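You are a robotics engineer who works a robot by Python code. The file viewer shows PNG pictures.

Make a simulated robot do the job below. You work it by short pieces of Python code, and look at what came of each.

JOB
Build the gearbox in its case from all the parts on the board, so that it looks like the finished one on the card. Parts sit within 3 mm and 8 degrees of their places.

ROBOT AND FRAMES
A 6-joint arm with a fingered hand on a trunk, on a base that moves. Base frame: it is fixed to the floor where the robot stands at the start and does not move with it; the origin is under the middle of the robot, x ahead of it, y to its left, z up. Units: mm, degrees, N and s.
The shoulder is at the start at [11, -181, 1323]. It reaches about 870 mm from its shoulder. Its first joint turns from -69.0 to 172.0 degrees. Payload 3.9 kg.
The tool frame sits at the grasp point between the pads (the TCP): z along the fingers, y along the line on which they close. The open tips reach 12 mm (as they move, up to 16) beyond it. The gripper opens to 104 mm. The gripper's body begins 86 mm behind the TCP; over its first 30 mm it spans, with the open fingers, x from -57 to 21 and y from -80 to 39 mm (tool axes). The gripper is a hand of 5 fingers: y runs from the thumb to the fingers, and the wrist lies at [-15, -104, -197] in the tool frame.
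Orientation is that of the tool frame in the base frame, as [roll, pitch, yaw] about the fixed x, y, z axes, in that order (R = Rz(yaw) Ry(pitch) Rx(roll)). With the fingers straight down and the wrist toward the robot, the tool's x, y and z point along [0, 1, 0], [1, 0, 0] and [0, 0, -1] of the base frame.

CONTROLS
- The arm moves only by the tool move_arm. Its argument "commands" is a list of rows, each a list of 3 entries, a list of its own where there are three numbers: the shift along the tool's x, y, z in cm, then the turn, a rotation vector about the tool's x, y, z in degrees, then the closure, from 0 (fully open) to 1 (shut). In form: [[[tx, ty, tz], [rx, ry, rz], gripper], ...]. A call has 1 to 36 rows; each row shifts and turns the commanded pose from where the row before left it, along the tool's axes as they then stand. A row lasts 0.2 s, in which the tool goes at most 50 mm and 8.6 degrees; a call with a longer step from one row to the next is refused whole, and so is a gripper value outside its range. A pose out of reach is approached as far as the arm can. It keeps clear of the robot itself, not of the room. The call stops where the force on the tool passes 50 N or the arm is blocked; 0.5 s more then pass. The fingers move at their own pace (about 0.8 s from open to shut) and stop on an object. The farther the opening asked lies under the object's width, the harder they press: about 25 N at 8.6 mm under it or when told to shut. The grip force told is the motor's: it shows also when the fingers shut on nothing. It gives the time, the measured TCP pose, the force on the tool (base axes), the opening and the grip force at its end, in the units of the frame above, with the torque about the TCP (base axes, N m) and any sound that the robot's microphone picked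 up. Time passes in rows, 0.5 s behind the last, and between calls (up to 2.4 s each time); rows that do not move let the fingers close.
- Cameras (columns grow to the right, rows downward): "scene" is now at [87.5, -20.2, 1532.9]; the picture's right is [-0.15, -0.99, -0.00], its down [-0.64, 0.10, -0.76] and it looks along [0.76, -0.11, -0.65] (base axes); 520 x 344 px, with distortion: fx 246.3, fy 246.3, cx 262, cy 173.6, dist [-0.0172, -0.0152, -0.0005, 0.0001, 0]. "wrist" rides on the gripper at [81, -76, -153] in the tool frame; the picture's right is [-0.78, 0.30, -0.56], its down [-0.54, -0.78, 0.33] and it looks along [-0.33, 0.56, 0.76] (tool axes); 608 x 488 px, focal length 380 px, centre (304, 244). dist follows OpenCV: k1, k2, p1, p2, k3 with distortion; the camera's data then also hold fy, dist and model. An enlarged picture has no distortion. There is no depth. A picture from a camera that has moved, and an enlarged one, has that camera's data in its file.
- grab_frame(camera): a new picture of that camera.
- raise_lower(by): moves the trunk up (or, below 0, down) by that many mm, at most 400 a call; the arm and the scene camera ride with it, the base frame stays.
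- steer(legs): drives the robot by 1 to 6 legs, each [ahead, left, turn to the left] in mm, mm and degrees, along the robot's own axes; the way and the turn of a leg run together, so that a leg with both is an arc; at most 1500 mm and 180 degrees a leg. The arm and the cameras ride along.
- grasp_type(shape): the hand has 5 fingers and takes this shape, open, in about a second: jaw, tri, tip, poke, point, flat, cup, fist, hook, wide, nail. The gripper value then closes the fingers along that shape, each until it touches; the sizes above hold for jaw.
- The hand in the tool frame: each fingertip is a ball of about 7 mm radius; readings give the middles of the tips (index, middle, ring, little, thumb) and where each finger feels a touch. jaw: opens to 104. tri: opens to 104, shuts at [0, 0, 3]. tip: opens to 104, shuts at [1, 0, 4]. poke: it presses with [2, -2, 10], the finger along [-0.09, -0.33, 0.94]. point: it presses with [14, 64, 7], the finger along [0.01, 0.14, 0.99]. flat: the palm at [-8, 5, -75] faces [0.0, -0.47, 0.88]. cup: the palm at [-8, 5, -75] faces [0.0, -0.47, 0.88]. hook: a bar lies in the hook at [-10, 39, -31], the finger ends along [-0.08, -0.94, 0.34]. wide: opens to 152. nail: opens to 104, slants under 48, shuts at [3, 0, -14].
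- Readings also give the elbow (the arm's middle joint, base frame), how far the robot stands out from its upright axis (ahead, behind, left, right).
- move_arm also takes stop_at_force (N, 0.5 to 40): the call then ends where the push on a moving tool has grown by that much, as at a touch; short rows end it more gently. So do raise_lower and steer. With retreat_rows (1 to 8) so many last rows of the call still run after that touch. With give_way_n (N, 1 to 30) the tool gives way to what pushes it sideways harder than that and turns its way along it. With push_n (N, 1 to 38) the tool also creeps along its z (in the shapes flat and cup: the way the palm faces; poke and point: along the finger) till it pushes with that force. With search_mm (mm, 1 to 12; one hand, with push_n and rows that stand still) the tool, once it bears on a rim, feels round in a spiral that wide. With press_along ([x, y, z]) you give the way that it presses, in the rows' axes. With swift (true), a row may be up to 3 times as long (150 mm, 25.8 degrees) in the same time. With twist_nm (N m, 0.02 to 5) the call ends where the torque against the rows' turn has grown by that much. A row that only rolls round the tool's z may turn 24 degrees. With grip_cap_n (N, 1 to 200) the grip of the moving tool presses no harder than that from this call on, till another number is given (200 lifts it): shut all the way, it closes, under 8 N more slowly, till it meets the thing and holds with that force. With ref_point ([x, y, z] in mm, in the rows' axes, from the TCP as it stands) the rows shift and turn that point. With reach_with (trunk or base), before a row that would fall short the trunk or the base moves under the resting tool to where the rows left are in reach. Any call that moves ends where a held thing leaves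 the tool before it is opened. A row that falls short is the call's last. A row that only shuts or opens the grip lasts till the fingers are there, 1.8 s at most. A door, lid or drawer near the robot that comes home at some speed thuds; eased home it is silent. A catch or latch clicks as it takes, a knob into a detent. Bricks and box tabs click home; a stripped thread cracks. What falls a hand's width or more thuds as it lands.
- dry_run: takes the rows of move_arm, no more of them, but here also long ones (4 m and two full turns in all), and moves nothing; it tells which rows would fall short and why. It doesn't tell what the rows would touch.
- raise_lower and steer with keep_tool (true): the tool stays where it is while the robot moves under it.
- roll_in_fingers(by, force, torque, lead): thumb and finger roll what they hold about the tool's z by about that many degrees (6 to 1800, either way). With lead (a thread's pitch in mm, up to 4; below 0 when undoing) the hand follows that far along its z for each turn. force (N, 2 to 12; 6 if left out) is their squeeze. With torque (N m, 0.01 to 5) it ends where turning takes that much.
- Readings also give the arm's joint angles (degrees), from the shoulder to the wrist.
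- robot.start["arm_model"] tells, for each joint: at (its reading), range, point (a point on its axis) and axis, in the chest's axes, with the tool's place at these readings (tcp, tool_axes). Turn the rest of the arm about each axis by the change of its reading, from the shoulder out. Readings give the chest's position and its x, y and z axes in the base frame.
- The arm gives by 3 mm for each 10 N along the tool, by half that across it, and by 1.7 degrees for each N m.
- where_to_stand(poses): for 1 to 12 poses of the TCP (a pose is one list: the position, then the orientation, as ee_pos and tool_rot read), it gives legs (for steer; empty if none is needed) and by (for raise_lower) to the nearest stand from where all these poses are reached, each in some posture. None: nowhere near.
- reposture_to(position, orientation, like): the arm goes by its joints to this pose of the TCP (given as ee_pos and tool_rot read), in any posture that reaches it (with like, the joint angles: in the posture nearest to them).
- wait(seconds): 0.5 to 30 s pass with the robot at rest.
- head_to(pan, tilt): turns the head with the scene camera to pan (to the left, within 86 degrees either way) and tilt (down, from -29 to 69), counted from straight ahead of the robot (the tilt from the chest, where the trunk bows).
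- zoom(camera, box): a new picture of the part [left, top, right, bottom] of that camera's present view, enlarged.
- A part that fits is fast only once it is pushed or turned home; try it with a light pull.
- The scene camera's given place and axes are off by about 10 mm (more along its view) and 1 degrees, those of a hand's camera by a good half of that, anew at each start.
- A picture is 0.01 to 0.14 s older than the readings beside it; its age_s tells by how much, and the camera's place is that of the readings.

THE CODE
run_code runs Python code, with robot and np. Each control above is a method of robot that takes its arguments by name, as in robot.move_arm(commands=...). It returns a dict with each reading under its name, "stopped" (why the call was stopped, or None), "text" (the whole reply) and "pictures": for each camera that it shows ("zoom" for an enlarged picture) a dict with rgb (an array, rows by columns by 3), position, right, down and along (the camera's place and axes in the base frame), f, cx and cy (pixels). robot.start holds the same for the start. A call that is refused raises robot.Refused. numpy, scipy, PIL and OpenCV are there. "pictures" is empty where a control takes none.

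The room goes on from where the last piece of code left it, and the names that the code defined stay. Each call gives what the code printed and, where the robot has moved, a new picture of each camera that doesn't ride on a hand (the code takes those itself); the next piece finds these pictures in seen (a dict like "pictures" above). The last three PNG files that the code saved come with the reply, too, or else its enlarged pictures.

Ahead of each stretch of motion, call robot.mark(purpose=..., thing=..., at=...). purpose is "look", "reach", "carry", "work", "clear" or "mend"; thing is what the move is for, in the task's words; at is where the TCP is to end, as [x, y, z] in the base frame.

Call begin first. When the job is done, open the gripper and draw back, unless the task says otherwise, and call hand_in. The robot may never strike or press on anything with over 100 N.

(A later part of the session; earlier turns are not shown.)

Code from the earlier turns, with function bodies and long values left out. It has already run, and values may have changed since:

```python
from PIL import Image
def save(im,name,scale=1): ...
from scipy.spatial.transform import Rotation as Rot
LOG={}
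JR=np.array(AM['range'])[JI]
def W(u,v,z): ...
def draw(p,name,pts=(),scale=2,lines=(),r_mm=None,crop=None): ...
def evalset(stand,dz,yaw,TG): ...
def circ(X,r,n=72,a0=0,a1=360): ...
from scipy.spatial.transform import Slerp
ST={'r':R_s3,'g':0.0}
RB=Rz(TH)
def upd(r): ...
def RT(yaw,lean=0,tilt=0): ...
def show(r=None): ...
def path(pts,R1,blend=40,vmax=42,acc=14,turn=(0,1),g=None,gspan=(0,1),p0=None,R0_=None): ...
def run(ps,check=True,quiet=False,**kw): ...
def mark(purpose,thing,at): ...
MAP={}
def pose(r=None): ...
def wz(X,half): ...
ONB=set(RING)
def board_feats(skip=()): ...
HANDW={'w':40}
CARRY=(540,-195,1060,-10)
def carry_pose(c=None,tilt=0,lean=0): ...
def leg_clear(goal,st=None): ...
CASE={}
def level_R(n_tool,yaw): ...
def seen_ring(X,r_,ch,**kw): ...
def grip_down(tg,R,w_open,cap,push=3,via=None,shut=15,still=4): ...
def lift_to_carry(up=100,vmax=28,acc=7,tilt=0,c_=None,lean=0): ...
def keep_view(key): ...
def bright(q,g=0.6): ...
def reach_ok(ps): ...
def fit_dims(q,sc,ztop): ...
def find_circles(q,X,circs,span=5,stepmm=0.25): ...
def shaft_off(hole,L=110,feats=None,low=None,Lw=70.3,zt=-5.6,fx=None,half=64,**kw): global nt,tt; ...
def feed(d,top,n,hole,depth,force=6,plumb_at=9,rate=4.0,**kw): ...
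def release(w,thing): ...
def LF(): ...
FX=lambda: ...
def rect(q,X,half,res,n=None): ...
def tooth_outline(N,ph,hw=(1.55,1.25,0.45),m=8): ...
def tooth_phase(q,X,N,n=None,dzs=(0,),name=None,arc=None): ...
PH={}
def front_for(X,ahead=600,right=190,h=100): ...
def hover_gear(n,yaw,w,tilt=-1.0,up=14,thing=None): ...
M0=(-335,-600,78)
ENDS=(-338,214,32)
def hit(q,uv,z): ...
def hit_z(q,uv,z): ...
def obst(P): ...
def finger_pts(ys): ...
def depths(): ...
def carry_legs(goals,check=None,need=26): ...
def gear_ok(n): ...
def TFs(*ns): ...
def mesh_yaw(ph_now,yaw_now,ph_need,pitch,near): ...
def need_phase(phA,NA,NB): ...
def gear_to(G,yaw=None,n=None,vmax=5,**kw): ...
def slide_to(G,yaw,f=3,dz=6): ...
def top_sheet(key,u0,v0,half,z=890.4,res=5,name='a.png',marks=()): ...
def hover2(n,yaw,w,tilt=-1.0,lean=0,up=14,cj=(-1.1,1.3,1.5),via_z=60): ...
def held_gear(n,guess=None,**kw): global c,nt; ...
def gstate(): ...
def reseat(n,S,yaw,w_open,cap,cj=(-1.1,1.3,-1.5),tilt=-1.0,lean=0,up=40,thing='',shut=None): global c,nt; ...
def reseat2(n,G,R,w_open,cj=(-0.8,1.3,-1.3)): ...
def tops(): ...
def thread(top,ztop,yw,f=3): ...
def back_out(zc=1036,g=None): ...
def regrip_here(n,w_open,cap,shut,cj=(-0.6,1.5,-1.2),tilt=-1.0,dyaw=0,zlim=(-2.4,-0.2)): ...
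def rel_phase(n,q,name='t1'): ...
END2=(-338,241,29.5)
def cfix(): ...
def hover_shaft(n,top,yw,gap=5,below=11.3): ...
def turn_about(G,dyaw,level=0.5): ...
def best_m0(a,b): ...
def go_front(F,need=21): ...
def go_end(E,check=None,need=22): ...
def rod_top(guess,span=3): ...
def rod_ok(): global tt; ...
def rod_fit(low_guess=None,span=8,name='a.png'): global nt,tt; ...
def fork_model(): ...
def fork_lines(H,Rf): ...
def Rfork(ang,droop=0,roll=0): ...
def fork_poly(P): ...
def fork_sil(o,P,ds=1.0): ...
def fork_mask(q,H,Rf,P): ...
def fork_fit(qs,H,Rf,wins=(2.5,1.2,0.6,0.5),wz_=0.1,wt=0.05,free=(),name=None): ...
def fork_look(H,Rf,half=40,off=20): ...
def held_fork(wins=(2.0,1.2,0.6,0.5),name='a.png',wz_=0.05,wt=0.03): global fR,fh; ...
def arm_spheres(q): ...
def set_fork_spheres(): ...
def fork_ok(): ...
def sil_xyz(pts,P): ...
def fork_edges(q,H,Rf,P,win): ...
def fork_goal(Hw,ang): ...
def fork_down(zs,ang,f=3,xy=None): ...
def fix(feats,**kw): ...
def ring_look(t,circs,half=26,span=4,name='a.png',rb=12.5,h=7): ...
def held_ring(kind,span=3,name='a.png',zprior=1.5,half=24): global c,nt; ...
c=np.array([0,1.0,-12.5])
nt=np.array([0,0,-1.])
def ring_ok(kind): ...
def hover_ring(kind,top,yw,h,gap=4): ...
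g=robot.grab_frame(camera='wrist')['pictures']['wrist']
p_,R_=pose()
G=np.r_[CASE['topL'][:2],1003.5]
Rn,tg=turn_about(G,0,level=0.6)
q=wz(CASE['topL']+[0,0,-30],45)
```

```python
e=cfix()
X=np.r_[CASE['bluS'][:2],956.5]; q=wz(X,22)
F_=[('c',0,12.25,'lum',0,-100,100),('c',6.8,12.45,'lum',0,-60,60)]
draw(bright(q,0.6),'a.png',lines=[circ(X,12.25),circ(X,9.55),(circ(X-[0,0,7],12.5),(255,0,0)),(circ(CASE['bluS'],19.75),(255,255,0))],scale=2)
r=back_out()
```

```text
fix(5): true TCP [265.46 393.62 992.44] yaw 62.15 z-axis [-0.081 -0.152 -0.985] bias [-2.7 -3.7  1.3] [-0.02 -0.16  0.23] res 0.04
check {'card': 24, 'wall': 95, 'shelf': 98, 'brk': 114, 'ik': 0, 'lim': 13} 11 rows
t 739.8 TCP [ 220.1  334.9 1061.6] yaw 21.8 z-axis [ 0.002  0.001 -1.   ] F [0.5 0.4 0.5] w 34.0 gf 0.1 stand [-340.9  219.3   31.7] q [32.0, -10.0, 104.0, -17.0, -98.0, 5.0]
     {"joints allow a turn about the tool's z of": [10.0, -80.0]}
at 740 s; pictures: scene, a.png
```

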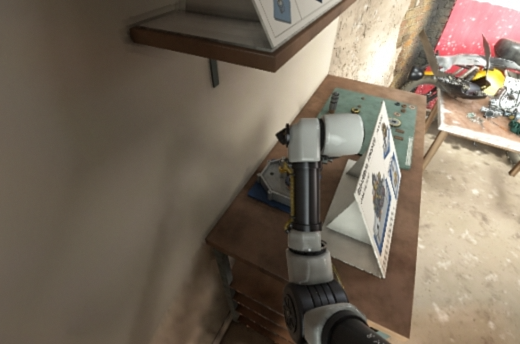

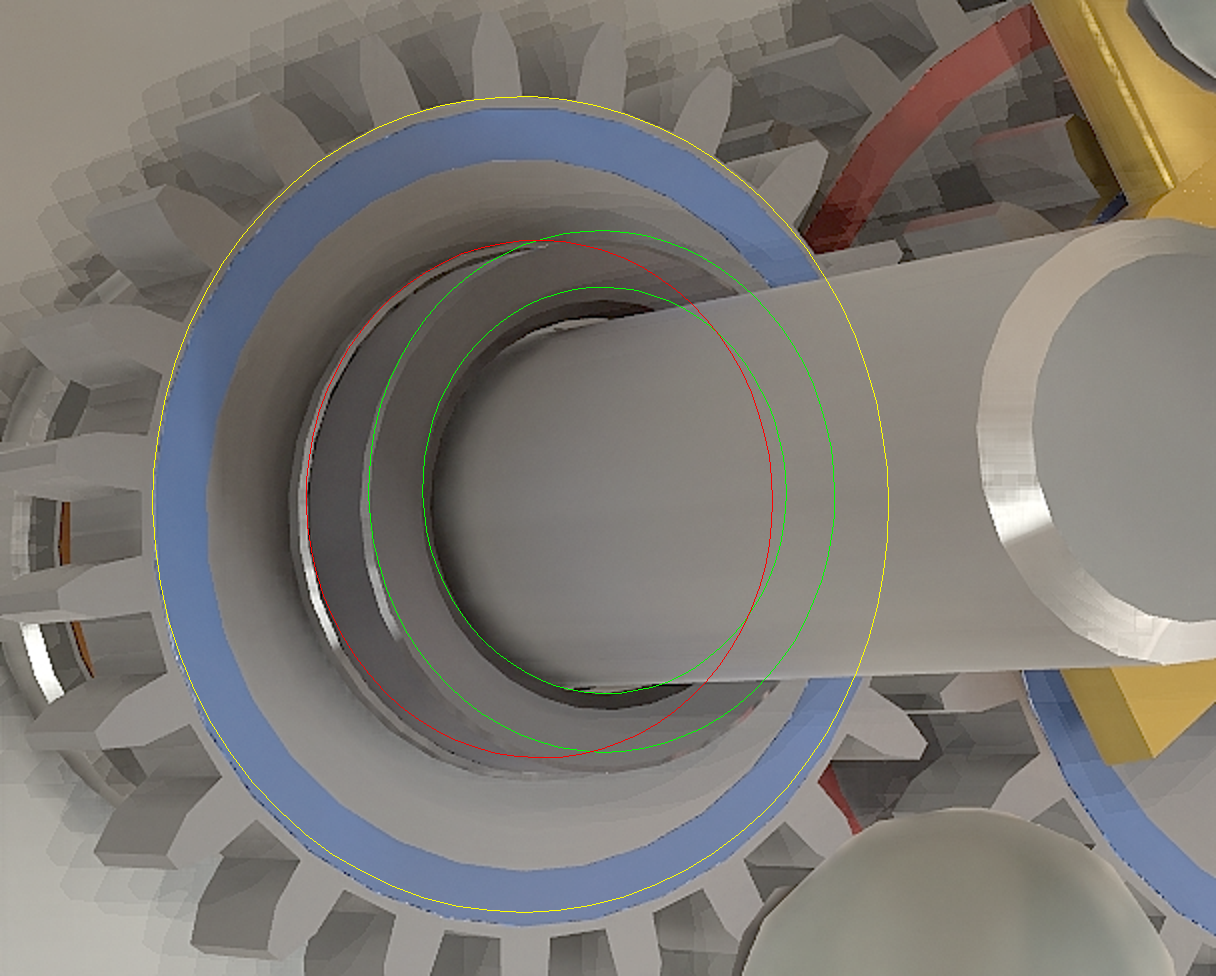

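```python
import linecache
print(CARRY, JR)
def stand_eval(F,TG,yaws):
    out=[]
    for y in yaws:
        o=evalset(F,0,y,TG); out.append((y,None if o is None else (o[0],o[1],[int(x) for x in o[3]])))
    return out
print('ref',stand_eval((885,-350,100),[(998,103,906)],(111,118,125)))
for F in [(820,-420,100),(800,-420,100),(800,-440,95),(780,-420,95),(820,-400,105),(760,-420,90)]:
    print(F,'\n   G',stand_eval(F,[(773,176,903)],(100,110,120)),'\n   S',stand_eval(F,[(998,103,906)],(100,110,120)))
```

```text
(540, -195, 1060, -10) [[ -66.  170.]
 [ -23.  147.]
 [   2.  144.]
 [-164.  164.]
 [-115.  115.]
 [-172.  172.]]
ref [(111, (387, 18, [1, -5, 118, 3, -82, -12])), (118, (386, 21, [1, -2, 118, 10, -84, -16])), (125, (383, 25, [2, 2, 118, 16, -85, -21]))]
(820, -420, 100) 
   G [(100, (163, 1, [29, -22, 71, -24, -64, 8])), (110, (184, 3, [29, -20, 73, -15, -66, -4])), (120, (198, 5, [30, -18, 74, -6, -68, -16]))] 
   S [(100, (388, 31, [8, 8, 106, 7, -78, 2])), (110, (387, 35, [9, 12, 106, 17, -78, -6])), (120, (385, 36, [10, 15, 105, 26, -79, -14]))]
(800, -420, 100) 
   G [(100, (163, 3, [28, -20, 74, -21, -65, 6])), (110, (184, 5, [28, -18, 75, -12, -67, -6])), (120, (198, 8, [29, -15, 76, -3, -70, -17]))] 
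   S [(100, (388, 35, [8, 12, 106, 11, -77, 4])), (110, (387, 38, [8, 16, 106, 21, -77, -5])), (120, (385, 38, [9, 20, 105, 30, -77, -14]))]
(800, -440, 95) 
   G [(100, (164, 0, [33, -23, 63, -22, -61, 6])), (110, (184, 2, [34, -21, 64, -13, -63, -7])), (120, (198, 4, [35, -19, 64, -4, -65, -18]))] 
   S [(100, (388, 28, [16, 5, 98, 8, -76, -4])), (110, (387, 31, [16, 8, 98, 17, -78, -13])), (120, (385, 34, [18, 11, 96, 26, -79, -22]))]
(780, -420, 95) 
   G [(100, (164, 1, [29, -22, 71, -21, -64, 2])), (110, (184, 3, [29, -20, 73, -12, -66, -9])), (120, (198, 5, [31, -18, 73, -3, -69, -20]))] 
   S [(100, (388, 32, [12, 9, 103, 11, -77, -3])), (110, (387, 35, [12, 12, 102, 21, -78, -11])), (120, (385, 36, [14, 15, 101, 30, -79, -20]))]
(820, -400, 105) 
   G [(100, (163, 4, [23, -19, 81, -23, -68, 8])), (110, (184, 6, [23, -17, 83, -14, -70, -3])), (120, (198, 9, [24, -14, 84, -5, -72, -13]))] 
   S [(100, (389, 30, [0, 16, 114, 10, -77, 11])), (110, (387, 30, [-1, 21, 114, 20, -75, 4])), (120, (385, 31, [0, 25, 113, 30, -74, -4]))]
(760, -420, 90) 
   G [(100, None), (110, (184, 0, [31, -23, 69, -12, -65, -13])), (120, (198, 3, [33, -20, 69, -3, -69, -24]))] 
   S [(100, (389, 28, [16, 5, 98, 11, -77, -9])), (110, (387, 31, [17, 8, 97, 20, -79, -17])), (120, (385, 34, [18, 11, 96, 29, -81, -26]))]
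at 740 s; pictures: none, as the robot has not moved
```

```python
print('ref bluL',stand_eval((885,-350,100),[(984,350,903)],(111,)))
for F in [(720,-400,105),(700,-400,105),(740,-400,110),(680,-400,100),(720,-380,105),(760,-380,112)]:
    print(F,'\n   G',stand_eval(F,[(773,176,903)],(100,110,120)),'\n   S',stand_eval(F,[(998,103,906)],(100,110,120)), leg_clear(F,np.array(M0,float))[0])
```

```text
ref bluL [(111, (140, 24, [45, 1, 50, 9, -59, -14]))]
(720, -400, 105) 
   G [(100, (164, 17, [18, -6, 92, -9, -74, 5])), (110, (184, 20, [19, -3, 93, 0, -75, -5])), (120, (198, 23, [20, 0, 93, 9, -77, -14]))] 
   S [(100, (389, 31, [-11, 43, 113, 29, -61, 23])), (110, (387, 32, [-11, 47, 112, 39, -57, 13])), (120, (385, 34, [-11, 51, 110, 50, -55, 0]))] {'card': 67, 'wall': 320, 'brk': 547, 'shelf': 262, 'base': 116, 'basewall': 69, 'shafts': 184}
(700, -400, 105) 
   G [(100, (164, 20, [18, -3, 94, -6, -74, 5])), (110, (184, 23, [18, 0, 94, 3, -75, -5])), (120, (198, 26, [19, 3, 94, 12, -77, -14]))] 
   S [(100, (389, 33, [-13, 48, 111, 32, -57, 25])), (110, (387, 34, [-14, 53, 110, 42, -52, 14])), (120, (385, 36, [-13, 56, 108, 54, -50, 0]))] {'card': 62, 'wall': 320, 'brk': 543, 'shelf': 262, 'base': 116, 'basewall': 69, 'shafts': 184}
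(740, -400, 110) 
   G [(100, (164, 20, [16, -3, 95, -9, -74, 10])), (110, (184, 23, [16, 0, 96, 0, -75, 0])), (120, (198, 26, [17, 3, 96, 9, -76, -9]))] 
   S [(100, (388, 28, [-20, 51, 116, 26, -55, 37])), (110, (387, 29, [-23, 57, 115, 35, -48, 28])), (120, (385, 31, [-23, 62, 113, 46, -43, 16]))] {'card': 61, 'wall': 317, 'brk': 549, 'shelf': 260, 'base': 116, 'basewall': 69, 'shafts': 182}
(680, -400, 100) 
   G [(100, (163, 17, [20, -6, 90, -6, -73, 0])), (110, (184, 20, [20, -3, 91, 3, -75, -10])), (120, (198, 23, [22, 0, 91, 12, -77, -19]))] 
   S [(100, (388, 37, [-4, 40, 107, 33, -63, 12])), (110, (387, 38, [-4, 44, 106, 44, -61, 1])), (120, (385, 41, [-2, 46, 103, 54, -61, -12]))] {'card': 69, 'wall': 328, 'brk': 543, 'shelf': 266, 'base': 116, 'basewall': 69, 'shafts': 190}
(720, -380, 105) 
   G [(100, (163, 16, [15, -7, 96, -10, -75, 4])), (110, (184, 19, [16, -4, 97, -1, -76, -5])), (120, (198, 22, [16, -1, 98, 8, -78, -14]))] 
   S [(100, (389, 28, [-16, 46, 116, 28, -59, 28])), (110, (387, 29, [-17, 51, 115, 38, -53, 18])), (120, (385, 30, [-17, 55, 114, 49, -50, 5]))] {'card': 56, 'wall': 300, 'brk': 539, 'shelf': 251, 'base': 96, 'basewall': 69, 'shafts': 166}
(760, -380, 112) 
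   G [(100, (163, 18, [13, -5, 99, -12, -75, 11])), (110, (184, 21, [13, -2, 100, -3, -76, 2])), (120, (198, 24, [14, 1, 101, 6, -78, -7]))] 
   S [(100, (388, 23, [-28, 55, 121, 20, -54, 47])), (110, (387, 25, [-32, 63, 119, 27, -43, 43])), (120, (385, 26, [-36, 70, 118, 34, -34, 35]))] {'card': 53, 'wall': 297, 'brk': 544, 'shelf': 247, 'base': 96, 'basewall': 69, 'shafts': 164}
at 740 s; pictures: none, as the robot has not moved
```

```python
F=(690,-415,103)
print(stand_eval(F,[(773,176,903)],(105,112,120)),stand_eval(F,[(809,104,906)],(105,112,120)))
CUR='grnL'; HANDW['w']=34
mark('reach','large green gear',MAP['grnL']+[0,0,1.5])
ok=go_front(F); print(ok); show()
e=fix(board_feats()); keep_view('h20')
top_sheet('h20',780,150,90,z=896.4,res=5,marks=[(809,104,13)])
```

```text
[(105, (174, 21, [21, -2, 89, 0, -73, -2])), (112, (188, 23, [21, 0, 90, 6, -74, -9])), (120, (198, 26, [22, 3, 89, 13, -76, -16]))] [(105, (238, 25, [8, 2, 108, 3, -79, -1])), (112, (237, 28, [8, 5, 108, 10, -79, -7])), (120, (232, 31, [9, 8, 108, 17, -80, -13]))]
drove [-246.7, -182.0, 43.29] -> [-249.0, -182.5, 44.3] stand [-340.3  -81.7   76. ] clear {'card': 50, 'wall': 104, 'brk': 118, 'shelf': 101, 'base': 57, 'basewall': 34, 'shafts': 336} t 742.8  {} gf 0.0
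drove [-503.8, -121.8, 1.99] -> [-504.6, -120.5, 1.9] stand [-336.8 -600.4   77.9] clear {'card': 68, 'wall': 101, 'brk': 171, 'shelf': 111, 'base': 66, 'basewall': 63, 'shafts': 563} t 746.0  {} gf 0.1
drove [178.7, -1036.5, 25.09] -> [182.9, -1033.8, 24.7] stand [ 688.2 -414.3  102.6] clear {'card': 73, 'wall': 338, 'brk': 549, 'shelf': 271, 'base': 131, 'basewall': 67, 'shafts': 200} t 752.0  {} gf 0.1
True
t 752.0 TCP [ 762.3  149.  1061.3] yaw 92.4 z-axis [ 0.004 -0.002 -1.   ] F [ 0.1  0.7 -0.1] w 34.0 gf 0.1 stand [ 688.2 -414.3  102.6] q [32.0, -10.0, 104.0, -17.0, -98.0, 5.0]
fix(2): true TCP [ 762.34  148.26 1060.97] yaw 92.36 z-axis [ 0.003  0.001 -1.   ] bias [ 0.8 -4.7  1. ] [ 0.12  0.05 -0.05] res 0.03
at 752 s; pictures: scene, a.png
```

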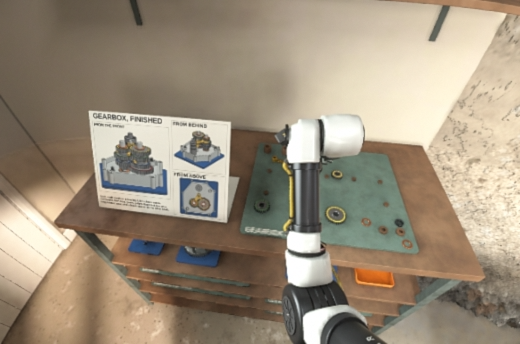

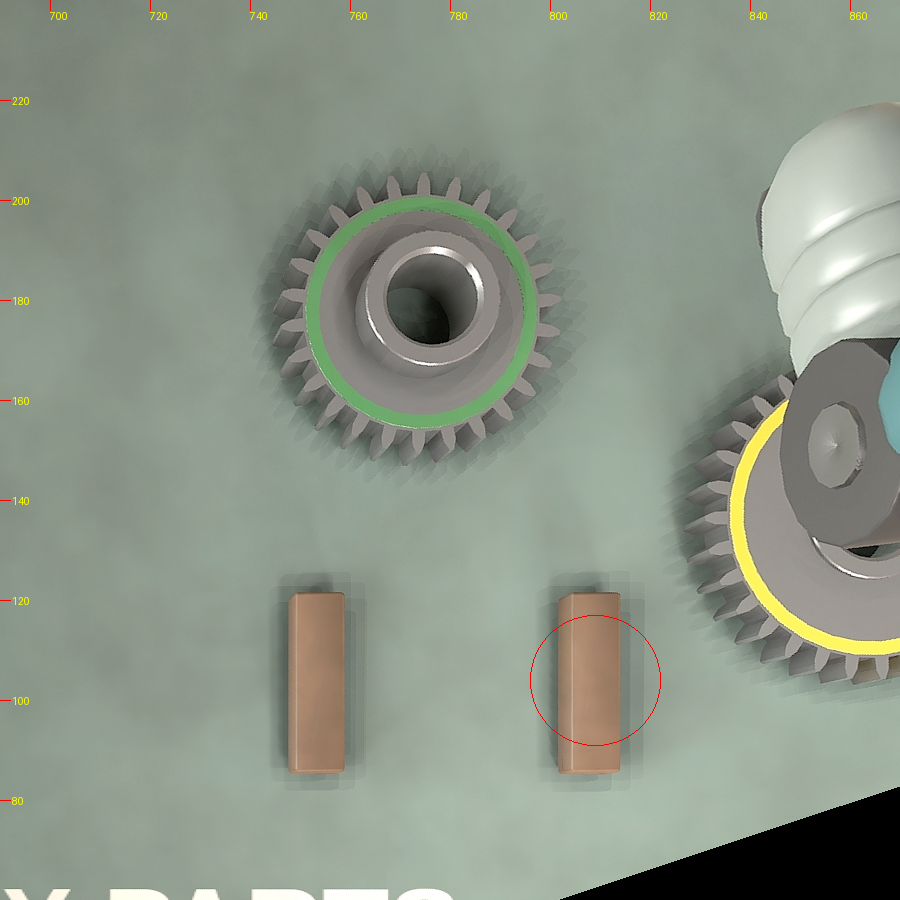

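```python
r=upd(robot.grasp_type(shape='tri')); ST['g']=0.0
BARL=W(753.6,103.7,896.4); BARR=W(808.6,103.7,896.4)
cj=np.array((-0.8,1.3,1.8))
for yaw in (108,115,122,130):
    R=RT(yaw,0,0.5); tg=MAP['grnL']-R@cj
    ps=path([tg+[0,0,60],tg],R)
    for nm,S in (('L',BARL),('R',BARR)):
        t=S+[0,0,12.5]
        ps2=ps+path([tg+[0,0,30],t+[0,0,30],t-[0,0,4]],R,p0=tg,R0_=R,vmax=30,acc=8)
        print(yaw,nm,len(ps2),reach_ok(ps2),end=' | ')
    print()
```

```text
108 L 13 True | 108 R 13 True | 
115 L 13 True | 115 R 13 True | 
122 L 13 True | 122 R 13 True | 
130 L 14 True | 130 R 14 True |
at 753 s; pictures: scene
```

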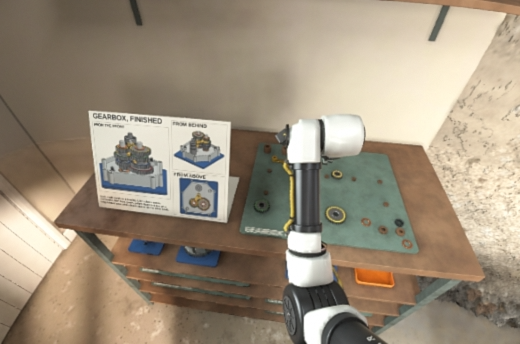

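```python
R,tg=hover2('grnL',110,66,tilt=0.5,cj=(-0.8,1.3,1.8))
Image.fromarray(bright(wz(MAP['grnL'],48),0.8)['rgb']).resize((912,732),Image.BICUBIC).save('w.png')
```

```text
check {'card': 187, 'wall': 308, 'shelf': 282, 'brk': 676, 'ik': 0, 'lim': 14} 7 rows
t 754.9 TCP [774.5 174.5 917.1] yaw 109.9 z-axis [ 0.002 -0.006 -1.   ] F [-0.3  0.4 -0.8] w 63.2 gf 0.1 stand [ 688.2 -414.3  102.6] q [24.0, -1.0, 90.0, 4.0, -76.0, -7.0]
     {"joints allow a turn about the tool's z of": [130.0, -90.0]}
fix(1): true TCP [774.93 174.64 917.61] yaw 109.86 z-axis [ 0.002 -0.007 -1.   ] bias [ 1.2 -4.6  1.5] [ 0.07  0.03 -0.05] res 0.02
grnL moved [0.01 0.01 0.  ] r 22.75
tips [[8.3, 38.4, 3.5], [-9.1, 37.9, 4.0], [-25.4, -6.9, -56.4], [-35.6, -8.5, -62.8], [0.0, -37.7, 3.5]]
at 755 s; pictures: scene, w.png
```

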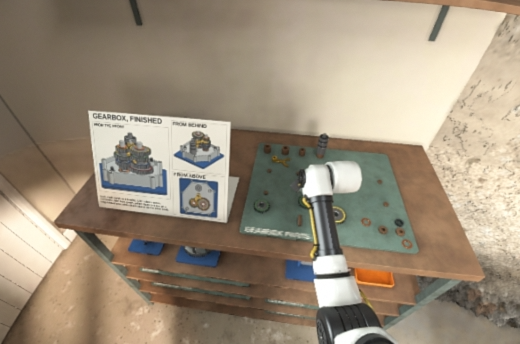

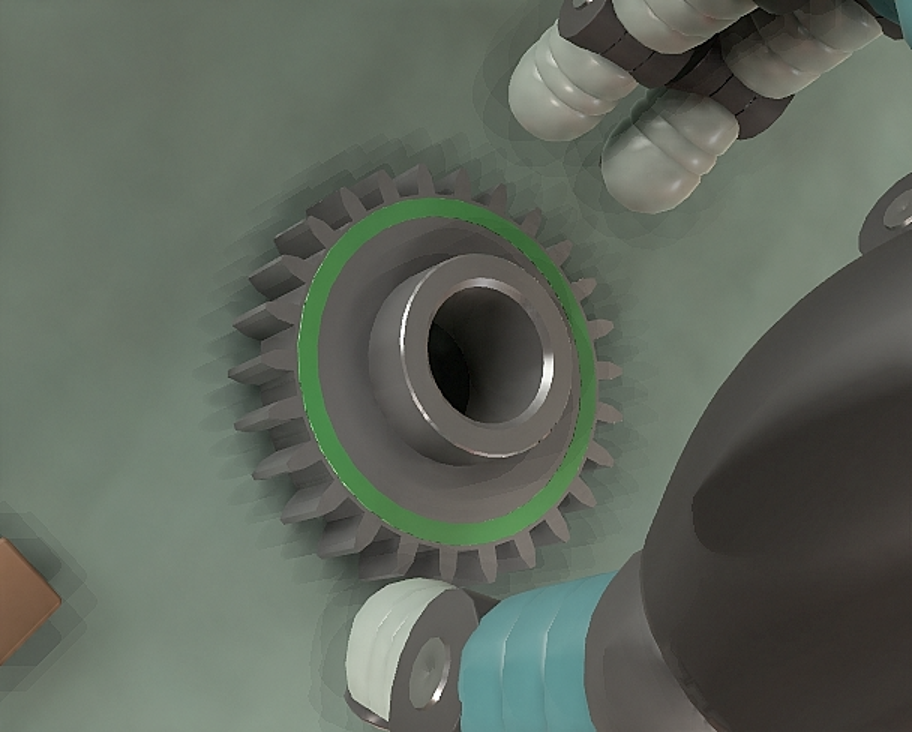

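```python
r=grip_down(tg,R,62,cap=13,push=6,shut=41.5,still=3)
c=np.array([-0.5,1.3,1.8]); q=held_gear('grnL'); depths(); t_=r.get('touch')
assert t_[0] and t_[1] and t_[4] and c[2]<3.2
ONB.discard('grnL'); HANDW['w']=50
mark('carry','large green gear: to the bar for a deeper grip',BARL+[0,0,13])
R,G=reseat('grnL',BARL,110,60,13,up=26,tilt=-0.3); depths()
e=fix(board_feats()); q=held_gear('grnL')
p_,R_=pose(); draw(bright(wz(G,48),0.8),'a.png',lines=[np.array([W(748.6,86,896.4),W(758.6,86,896.4),W(758.6,121.5,896.4),W(748.6,121.5,896.4),W(748.6,86,896.4)])],scale=1.5)
```

```text
check {'card': 184, 'wall': 308, 'shelf': 349, 'brk': 717, 'ik': 0, 'lim': 23} 7 rows
t 756.9 TCP [771.2 175.7 903.6] yaw 110.3 z-axis [-0.003  0.002 -1.   ] F [-0.9  2.6  7.3] w 51.6 gf 7.2 stand [ 688.2 -414.3  102.6] q [23.0, -1.0, 87.0, 4.0, -73.0, -8.0]
     {'mean force': [0.39, 0.05, 6.54], 'touch': [[12.1, 32.4, 11.1], [-10.8, 28.1, 8.5], None, None, [1.0, -33.9, 8.0]], "joints allow a turn about the tool's z of": [120.0, -90.0]}
tips [[8.9, 31.5, 3.7], [-8.8, 31.0, 3.8], [-25.1, -7.4, -55.5], [-35.9, -7.6, -62.0], [-0.4, -34.5, 3.3]]
held: tool [-1.05  0.71  1.55] bench [771.97 176.7  902.06] lean (u,v) [ 0.1 -0.2]
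touch depth/radius [(11.5, 35.3), (8.9, 30.7), None, None, (8.3, 33.2)] tilt in tool [ 0.1 -0. ]
check {'card': 182, 'wall': 315, 'shelf': 347, 'brk': 712, 'ik': 0, 'lim': 16} 7 rows
t 758.6 TCP [753.9 103.1 910.1] yaw 109.8 z-axis [ 0.006 -0.002 -1.   ] F [1.1 0.4 2.9] w 46.2 gf 13.4 stand [ 688.2 -414.3  102.6] q [13.0, -8.0, 103.0, -3.0, -79.0, -8.0]
     {'touch': [[9.6, 25.9, 3.8], [-9.3, 25.7, 4.4], None, None, [0.3, -27.7, 3.3]], "joints allow a turn about the tool's z of": [0.0, -90.0]}
held: tool [-1.42  0.9   1.13] bench [754.98 104.39 908.98] lean (u,v) [-0.1 -0.1]
touch depth/radius [(4.7, 28.3), (5.3, 27.6), None, None, (4.0, 27.2)] tilt in tool [-0.2 -0.3]
fix(1): true TCP [748.64 111.42 904.94] yaw 109.75 z-axis [ 0.021 -0.034 -0.999] bias [-4.1  3.8 -3.7] [-1.79 -0.79 -0.05] res 0.17
   fix rejected
held: tool [-1.43  0.91  1.14] bench [754.99 104.4  908.97] lean (u,v) [-0.1 -0.1]
at 759 s; pictures: scene, a.png
```

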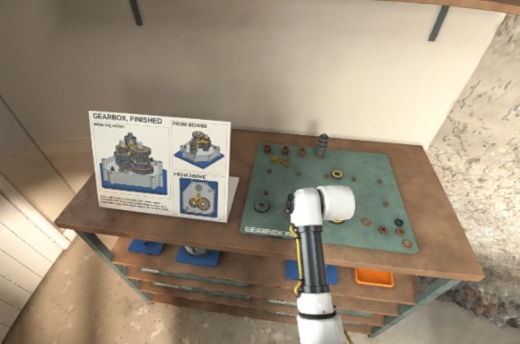

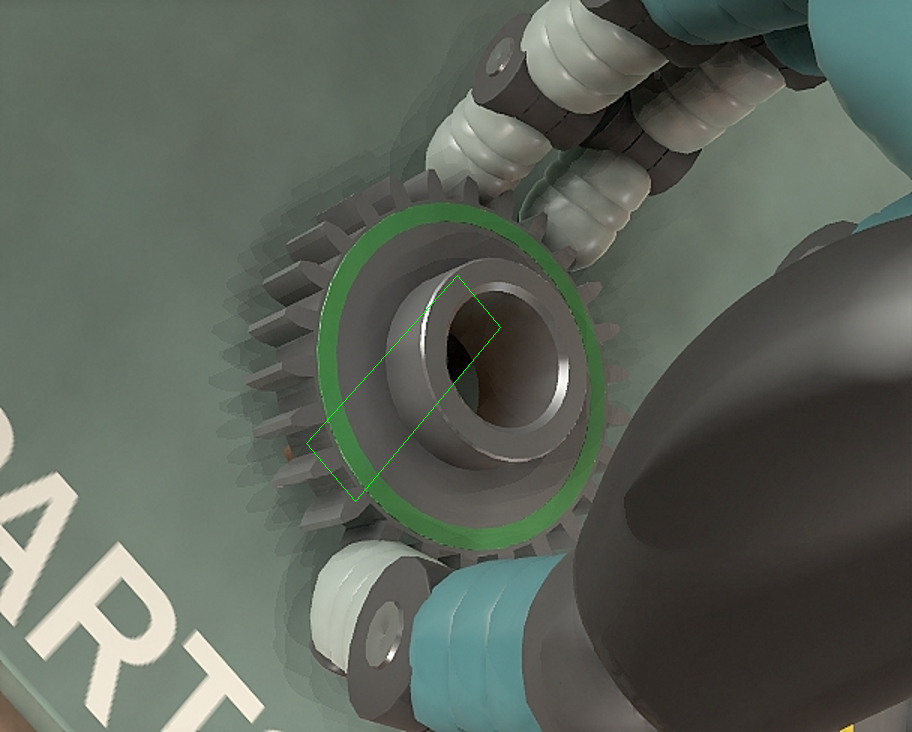

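```python
q=regrip_here('grnL',60,13,41.5)
assert q is not None
rp=rel_phase('grnL',q)
mark('carry','large green gear',np.r_[CASE['topL'][:2],997])
r=lift_to_carry(up=70,tilt=-0.8,vmax=30,acc=8); q=held_gear('grnL'); depths(); rp=rel_phase('grnL',q)
save(bright(q,0.8)['rgb'],'a.png',1.3)
```

```text
held: tool [-2.    3.1  -4.41] bench [754.69 106.13 909.84] lean (u,v) [ 0.1 -0.1]
held: tool [-0.38  0.78 -1.27] bench [755.01 104.96 909.69] lean (u,v) [ 0.  -0.1]
check {'card': 185, 'wall': 386, 'shelf': 411, 'brk': 738, 'ik': 0, 'lim': 16} 1 rows
t 763.5 TCP [754.7 104.3 908.2] yaw 109.8 z-axis [-0.009  0.02  -1.   ] F [-1.   0.4 -0.3] w 46.9 gf 12.6 stand [ 688.2 -414.3  102.6] q [12.0, -8.0, 104.0, -2.0, -77.0, -8.0]
     {'mean force': [-0.25, 0.09, 0.05], 'touch': [[8.3, 26.3, 3.6], [-9.0, 25.5, 4.3], None, None, [0.1, -27.8, 3.1]], "joints allow a turn about the tool's z of": [0.0, -100.0]}
held: tool [-0.9   0.93 -1.47] bench [755.28 105.42 909.69] lean (u,v) [-0.  -0.1]
touch depth/radius [(6.4, 28.2), (7.1, 27.6), None, None, (7.0, 27.2)] tilt in tool [0.1 1.2]
phase 6.39 yaw 109.75 rel 7.4 score 0.38
check {'card': 184, 'wall': 335, 'shelf': 275, 'brk': 670, 'ik': 0, 'lim': 13} 9 rows
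Traceback (most recent call last):
  File "code243", line 6, in <module>
    r=lift_to_carry(up=70,tilt=-0.8,vmax=30,acc=8); q=held_gear('grnL'); depths(); rp=rel_phase('grnL',q)
  File "code64", line 4, in lift_to_carry
    return run(path([p0+[0,0,up],cpw],Rc_,turn=(0.25,1),vmax=vmax,acc=acc))
  File "code26", line 54, in run
    assert d.startswith('every row'),d
           ~~~~~~~~~~~~^^^^^^^^^^^^^
AssertionError: would fall short: row 5 (row 5: the arm would meet the robot's body; short by 24.0 mm and 3.0 degrees; another posture of the arm reaches the last pose; with reach_with the robot looks for a place from which the rows are in reach)
at 763 s; pictures: scene, 1911_zoom.png, 1914_zoom.png, 1917_zoom.png
```

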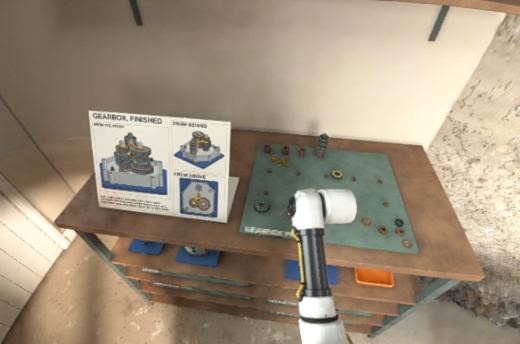

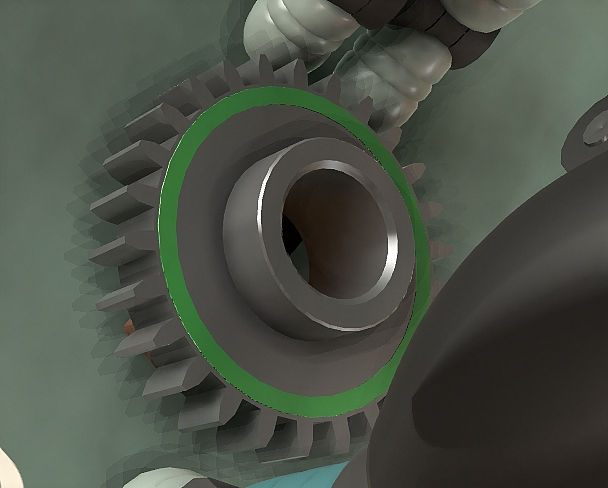

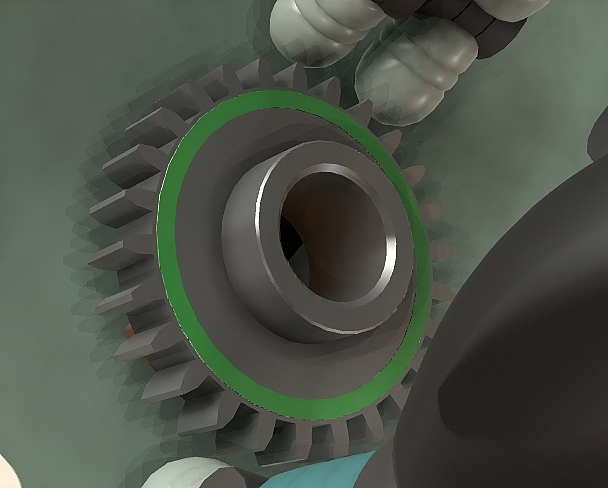

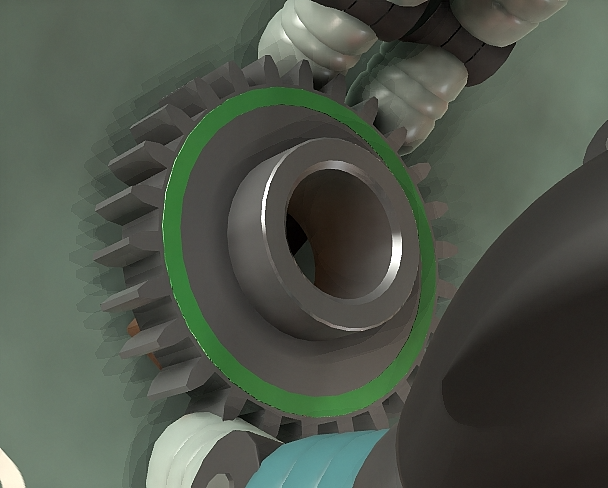

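```python
def lift2(vias,tilt=-0.8,vmax=30,acc=8,c_=None,lean=0):
    p0,_=pose(); cpw,Rc_=carry_pose(c_,tilt=tilt,lean=lean)
    for via,tn in vias:
        ps=path([p0+RB@np.array(x,float) for x in via]+[cpw],Rc_,turn=tn,vmax=vmax,acc=acc)
        if reach_ok(ps): print('via',via,tn); return run(ps)
    raise RuntimeError('no lift')
r=lift2([([[0,0,25],[10,40,70]],(0.4,1)),([[0,0,25],[14,50,80]],(0.6,1))])
q=held_gear('grnL'); depths(); rp=rel_phase('grnL',q)
save(bright(q,0.8)['rgb'],'a.png',1.3)
```

```text
via [[0, 0, 25], [10, 40, 70]] (0.4, 1)
check {'card': 184, 'wall': 335, 'shelf': 275, 'brk': 670, 'ik': 0, 'lim': 13} 9 rows
t 765.8 TCP [ 761.6  152.1 1061.3] yaw 92.9 z-axis [-0.004  0.008 -1.   ] F [-0.1  0.2 -1.2] w 46.3 gf 13.0 stand [ 688.2 -414.3  102.6] q [32.0, -10.0, 103.0, -16.0, -97.0, 5.0]
     {'touch': [[8.6, 25.7, 3.9], [-8.9, 24.2, 4.5], None, None, [0.2, -28.1, 3.1]], "joints allow a turn about the tool's z of": [10.0, -80.0]}
held: tool [-0.92  0.72 -1.03] bench [ 762.49  152.86 1062.34] lean (u,v) [0.2 0.8]
touch depth/radius [(6.3, 27.9), (6.9, 26.5), None, None, (6.6, 27.3)] tilt in tool [0.  1.2]
phase 3.23 yaw 92.85 rel 7.3 score 0.41
at 766 s; pictures: scene, a.png
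```

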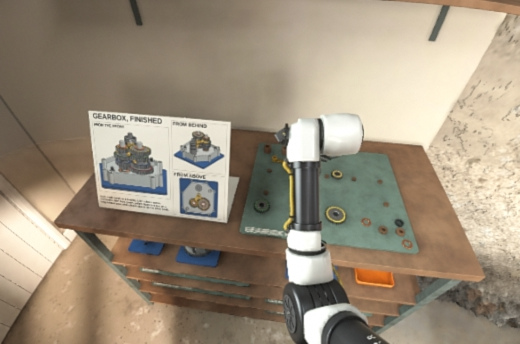

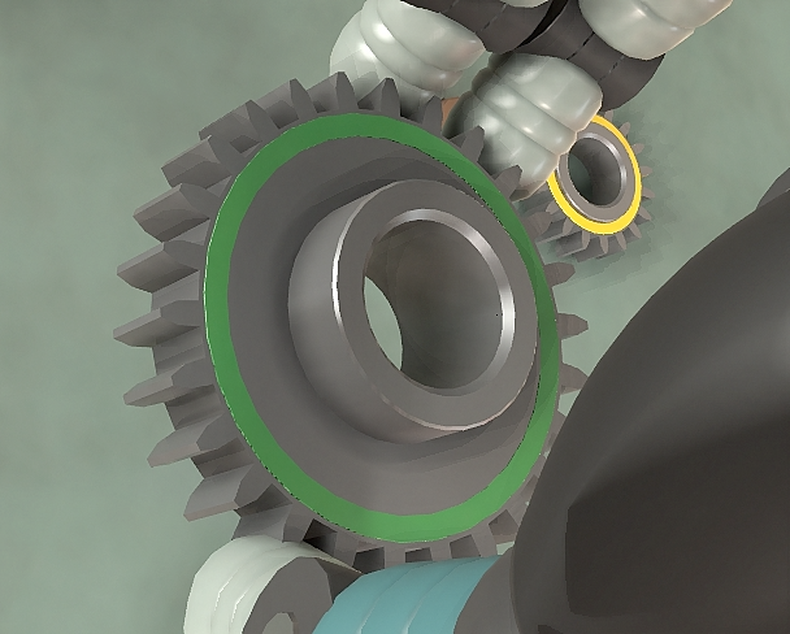

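```python
for st in [ENDS,(-338,228,31),END2]:
    print(st,[(y,(evalset(st,0,y,[(267,396,1040),(267,396,997)]) or [None])[0:2]) for y in (38,41,45)])
E=(-338,222,31.5)
ok=go_end(E,gear_ok('grnL')); print(ok); show()
e=cfix(); tops()
```

```text
(-338, 214, 32) [(38, (61, 15)), (41, (56, 16)), (45, (49, 17))]
(-338, 228, 31) [(38, (63, 16)), (41, (58, 17)), (45, (51, 18))]
(-338, 241, 29.5) [(38, (64, 15)), (41, (60, 16)), (45, (54, 17))]
drove [-181.6, 1032.1, -24.61] -> [-184.7, 1019.1, -23.5] stand [-320.9 -612.9   79.1] clear {'card': 60, 'wall': 328, 'brk': 542, 'shelf': 269, 'base': 130, 'basewall': 69, 'shafts': 187} t 771.8  {} gf 12.7
held: tool [-0.79  0.56 -0.98] bench [ -24.37 -117.05 1062.09] lean (u,v) [-0.3  0.6]
touch depth/radius [(6.6, 27.9), (6.8, 27.9), None, None, (6.7, 26.8)] tilt in tool [0.6 1. ]
drove [514.8, 140.0, -4.11] -> [529.5, 139.9, -3.6] stand [-341.1  -65.7   75.5] clear {'card': 63, 'wall': 94, 'brk': 166, 'shelf': 111, 'base': 67, 'basewall': 62, 'shafts': 555} t 776.1  {} gf 12.7
held: tool [-1.23  0.51 -0.89] bench [ -17.08  408.91 1062.6 ] lean (u,v) [-0.3  0.5]
touch depth/radius [(7.0, 27.2), (6.6, 28.1), None, None, (6.4, 26.7)] tilt in tool [0.6 0.9]
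drove [239.0, 172.9, -44.01] -> [237.8, 178.1, -45.1] stand [-340.   223.8   30.4] clear {'card': 54, 'wall': 77, 'brk': 112, 'shelf': 101, 'base': 54, 'basewall': 36, 'shafts': 321} t 779.2  {} gf 12.3
held: tool [-1.2   0.73 -0.82] bench [ 232.67  325.25 1061.53] lean (u,v) [0.  1.1]
touch depth/radius [(6.0, 28.2), (6.7, 26.9), None, None, (6.5, 27.2)] tilt in tool [1.1 0.9]
True
t 779.2 TCP [ 226.8  328.8 1060.5] yaw 20.7 z-axis [ 0.008  0.003 -1.   ] F [-0.5  0.6 -2.3] w 45.9 gf 12.3 stand [-340.   223.8   30.4] q [32.0, -10.0, 103.0, -16.0, -97.0, 5.0]
     {'touch': [[7.8, 26.2, 3.9], [-8.7, 24.8, 4.2], None, None, [-0.1, -28.0, 3.4]]}
fix(7): true TCP [ 230.12  328.45 1059.61] yaw 20.99 z-axis [ 0.008  0.003 -1.   ] bias [-0.3 -2.2  0.4] [-0.02 -0.    0.28] res 0.04
topL [ 266.78  396.28 1008.4 ] 0.15 [57]
topR [ 316.2   396.46 1008.4 ] 0.06 [68]
at 779 s; pictures: scene, 1937_zoom.png, 1938_zoom.png, 1939_zoom.png
```

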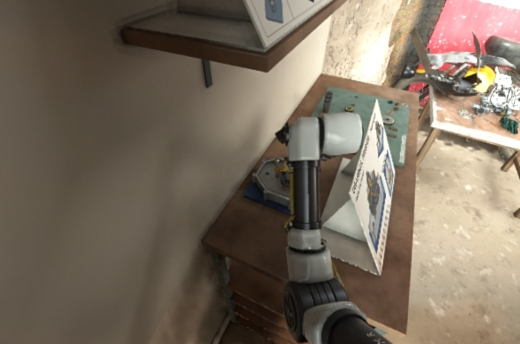

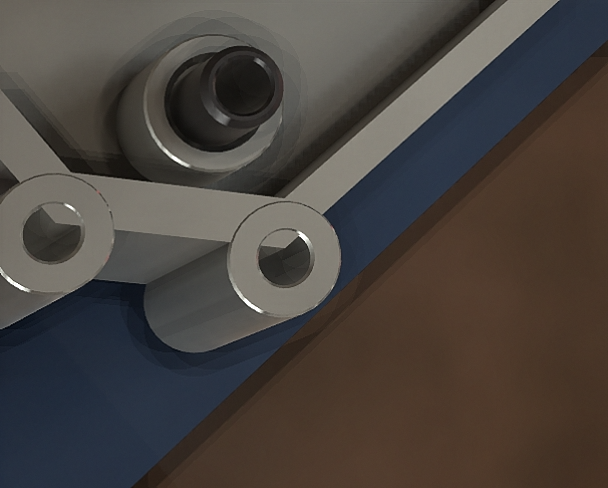

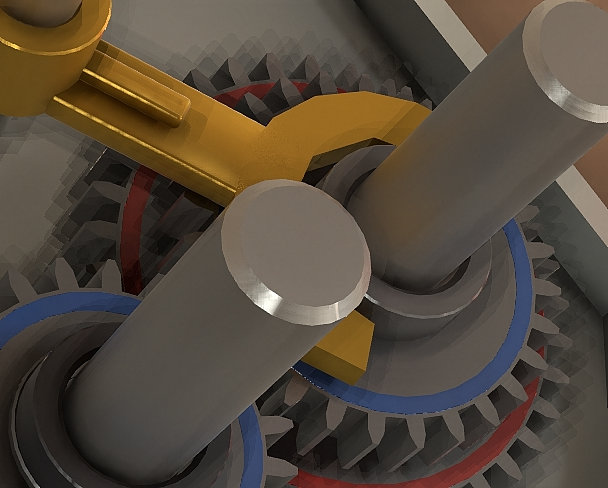

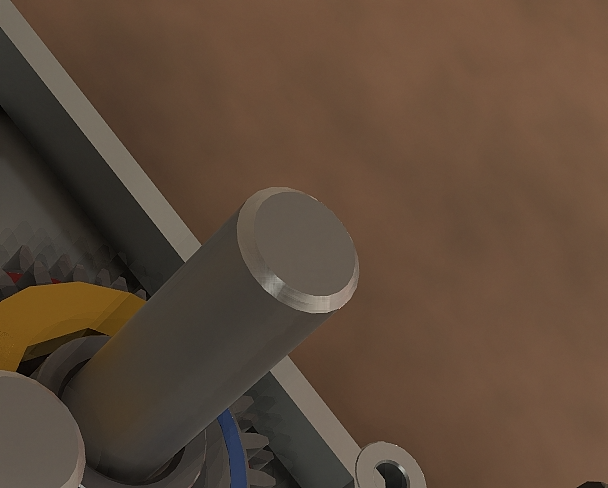

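```python
qg=hover_shaft('grnL','topL',41)
p_,R_=pose(); print('offset',(RB.T@(p_+R_@c-CASE['topL'])).round(2))
r=thread('topL',1003,41); assert not r['stopped']
e=cfix(); qg=held_gear('grnL'); depths()
g=robot.grab_frame(camera='wrist')['pictures']['wrist']
Image.fromarray(bright(g,0.6)['rgb']).resize((1216,976),Image.BICUBIC).save('w.png')
```

```text
check {'card': 45, 'wall': 106, 'shelf': 106, 'brk': 115, 'ik': 0, 'lim': 14} 6 rows
t 780.8 TCP [ 265.2  396.7 1022. ] yaw 41.2 z-axis [ 0.001  0.026 -1.   ] F [ 0.3 -0.5 -2.1] w 45.9 gf 12.3 stand [-340.   223.8   30.4] q [38.0, -8.0, 86.0, -1.0, -86.0, -8.0]
     {'touch': [[8.4, 26.0, 3.9], [-8.7, 25.7, 4.2], None, None, [-0.8, -27.9, 3.5]], "joints allow a turn about the tool's z of": [30.0, -90.0]}
fix(6): true TCP [ 263.74  395.79 1023.25] yaw 41.12 z-axis [ 0.001  0.025 -1.   ] bias [-1.7 -3.1  1.6] [-0.06 -0.03  0.22] res 0.04
held: tool [-1.41  0.73 -0.77] bench [ 265.21  395.19 1024.01] lean (u,v) [-0.1  0.1]
touch depth/radius [(5.9, 28.3), (6.6, 27.6), None, None, (6.6, 27.1)] tilt in tool [1.2 1. ]
offset [-1.57 -1.09 15.61]
check {'card': 56, 'wall': 106, 'shelf': 134, 'brk': 122, 'ik': 0, 'lim': 16} 5 rows
t 782.9 TCP [ 264.9  397.4 1003.3] yaw 41.1 z-axis [ 0.001  0.025 -1.   ] F [ 0.3  0.8 -2.2] w 45.6 gf 12.5 stand [-340.   223.8   30.4] q [36.0, -8.0, 84.0, -0.0, -83.0, -8.0]
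     {'touch': [[8.2, 26.4, 4.0], [-8.9, 25.1, 4.1], None, None, [-1.6, -28.0, 3.3]], "joints allow a turn about the tool's z of": [30.0, -80.0]}
fix(6): true TCP [ 265.99  396.77 1001.77] yaw 41.05 z-axis [ 0.002  0.025 -1.   ] bias [-0.6 -3.7  0.1] [-0.04 -0.07  0.16] res 0.04
held: tool [-1.49  0.72 -0.73] bench [ 267.51  396.1  1002.49] lean (u,v) [-0.2  0.1]
touch depth/radius [(6.0, 28.6), (6.5, 27.1), None, None, (6.4, 27.2)] tilt in tool [1.2 1. ]
at 783 s; pictures: scene, w.png
```

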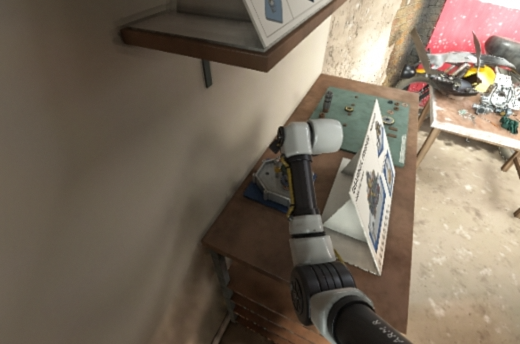

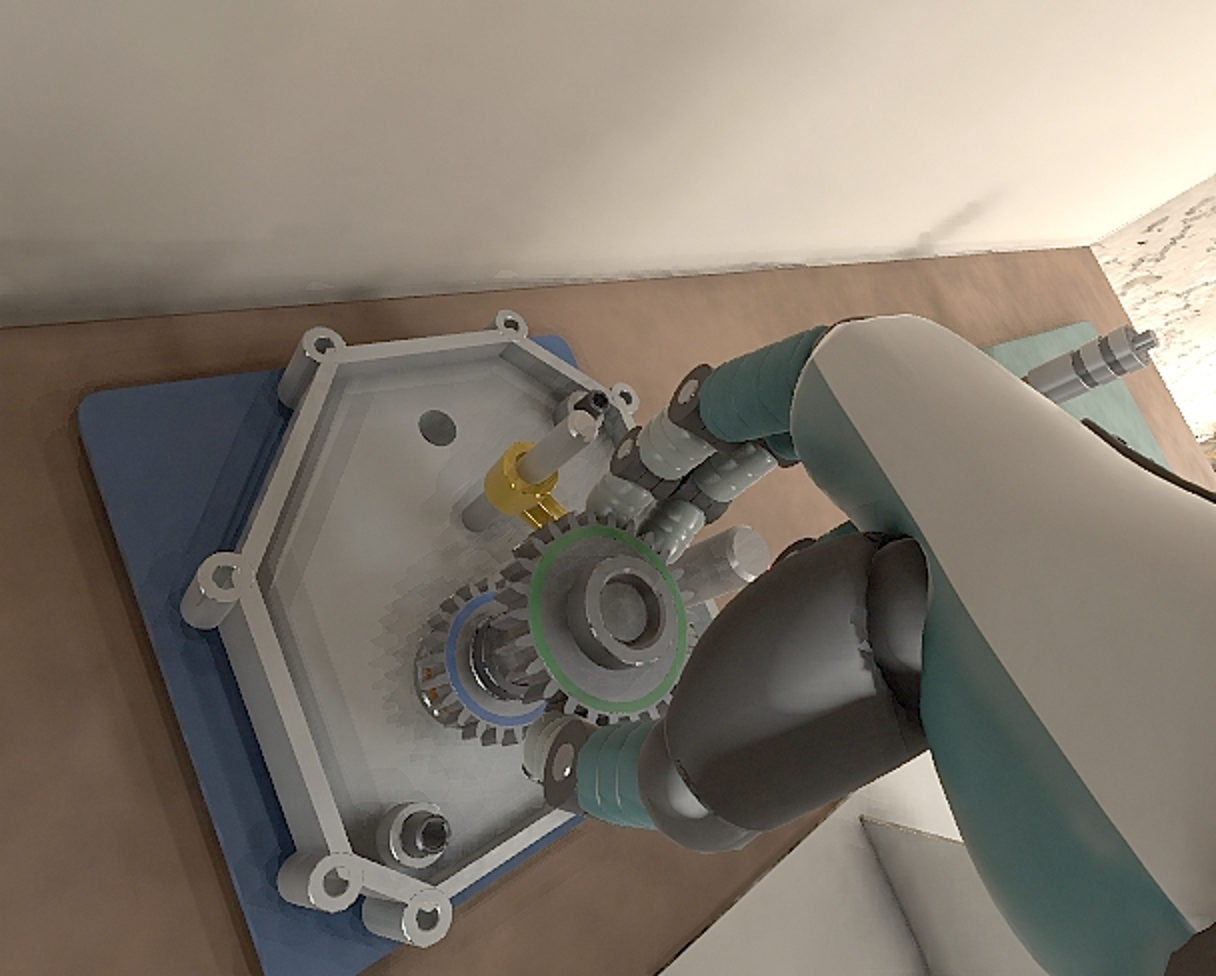

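```python
r=slide_to(np.r_[CASE['topL'][:2],997],41,f=3,dz=3)
r=release(60,'large green gear'); print({k:r[k] for k in r if k in('heard','sound')})
r=back_out()
e=cfix()
x,q=seen_ring(np.r_[CASE['topL'][:2],967.5],22.75,'green'); CASE['grnL']=x[:3].copy(); tops()
Image.fromarray(bright(wz(W(290,400,965),55),0.6)['rgb']).resize((1216,976),Image.BICUBIC).save('w.png')
X=CASE['grnL']; qp=wz(X,34); pp=tooth_phase(qp,X,26,name='t2'); print('grnL',pp); PH['grnL']=pp[0]; LOG['t2'].save('b.png')
```

```text
check {'card': 55, 'wall': 106, 'shelf': 156, 'brk': 129, 'ik': 0, 'lim': 16} 2 rows
t 783.8 TCP [265.7 396.7 998.5] yaw 40.9 z-axis [-0.004  0.034 -0.999] F [ 0.3  0.6 -2.7] w 45.6 gf 11.9 stand [-340.   223.8   30.4] q [36.0, -7.0, 84.0, 0.0, -83.0, -7.0]
     {'touch': [[7.6, 25.7, 3.7], [-9.4, 24.9, 4.5], None, None, [-0.3, -27.9, 3.0]], "joints allow a turn about the tool's z of": [30.0, -80.0]}
check {'card': 54, 'wall': 103, 'shelf': 157, 'brk': 131, 'ik': 0, 'lim': 16} 1 rows
t 785.3 TCP [265.3 396.5 998.8] yaw 40.9 z-axis [-0.004  0.034 -0.999] F [ 0.2  0.3 -0.1] w 60.8 gf 0.1 stand [-340.   223.8   30.4] q [36.0, -7.0, 84.0, 0.0, -83.0, -7.0]
     {'mean force': [0.11, -0.04, -0.67], "joints allow a turn about the tool's z of": [30.0, -80.0]}
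{}
check {'card': 42, 'wall': 103, 'shelf': 104, 'brk': 117, 'ik': 0, 'lim': 13} 6 rows
t 786.9 TCP [ 225.8  329.5 1059.8] yaw 20.4 z-axis [-0.002 -0.002 -1.   ] F [-0.3 -0.2  0.3] w 60.7 gf 0.0 stand [-340.   223.8   30.4] q [32.0, -11.0, 103.0, -18.0, -98.0, 5.0]
     {"joints allow a turn about the tool's z of": [10.0, -80.0]}
fix(7): true TCP [ 224.93  330.58 1059.42] yaw 20.45 z-axis [-0.003 -0.004 -1.   ] bias [-1.4 -2.6 -0.3] [-0.16 -0.02  0.24] res 0.04
held: tool [47.19 63.58 90.79] bench [267.76 396.65 968.24] lean deg (u,v) [-0.1 -0.1] res 0.03 103
topL [ 266.62  396.23 1008.4 ] 0.15 [61]
topR [ 316.27  396.36 1008.4 ] 0.05 [65]
grnL (np.float64(6.5198187552147155), 0, np.float64(0.5852923259355921))
at 787 s; pictures: scene, w.png, b.png
```

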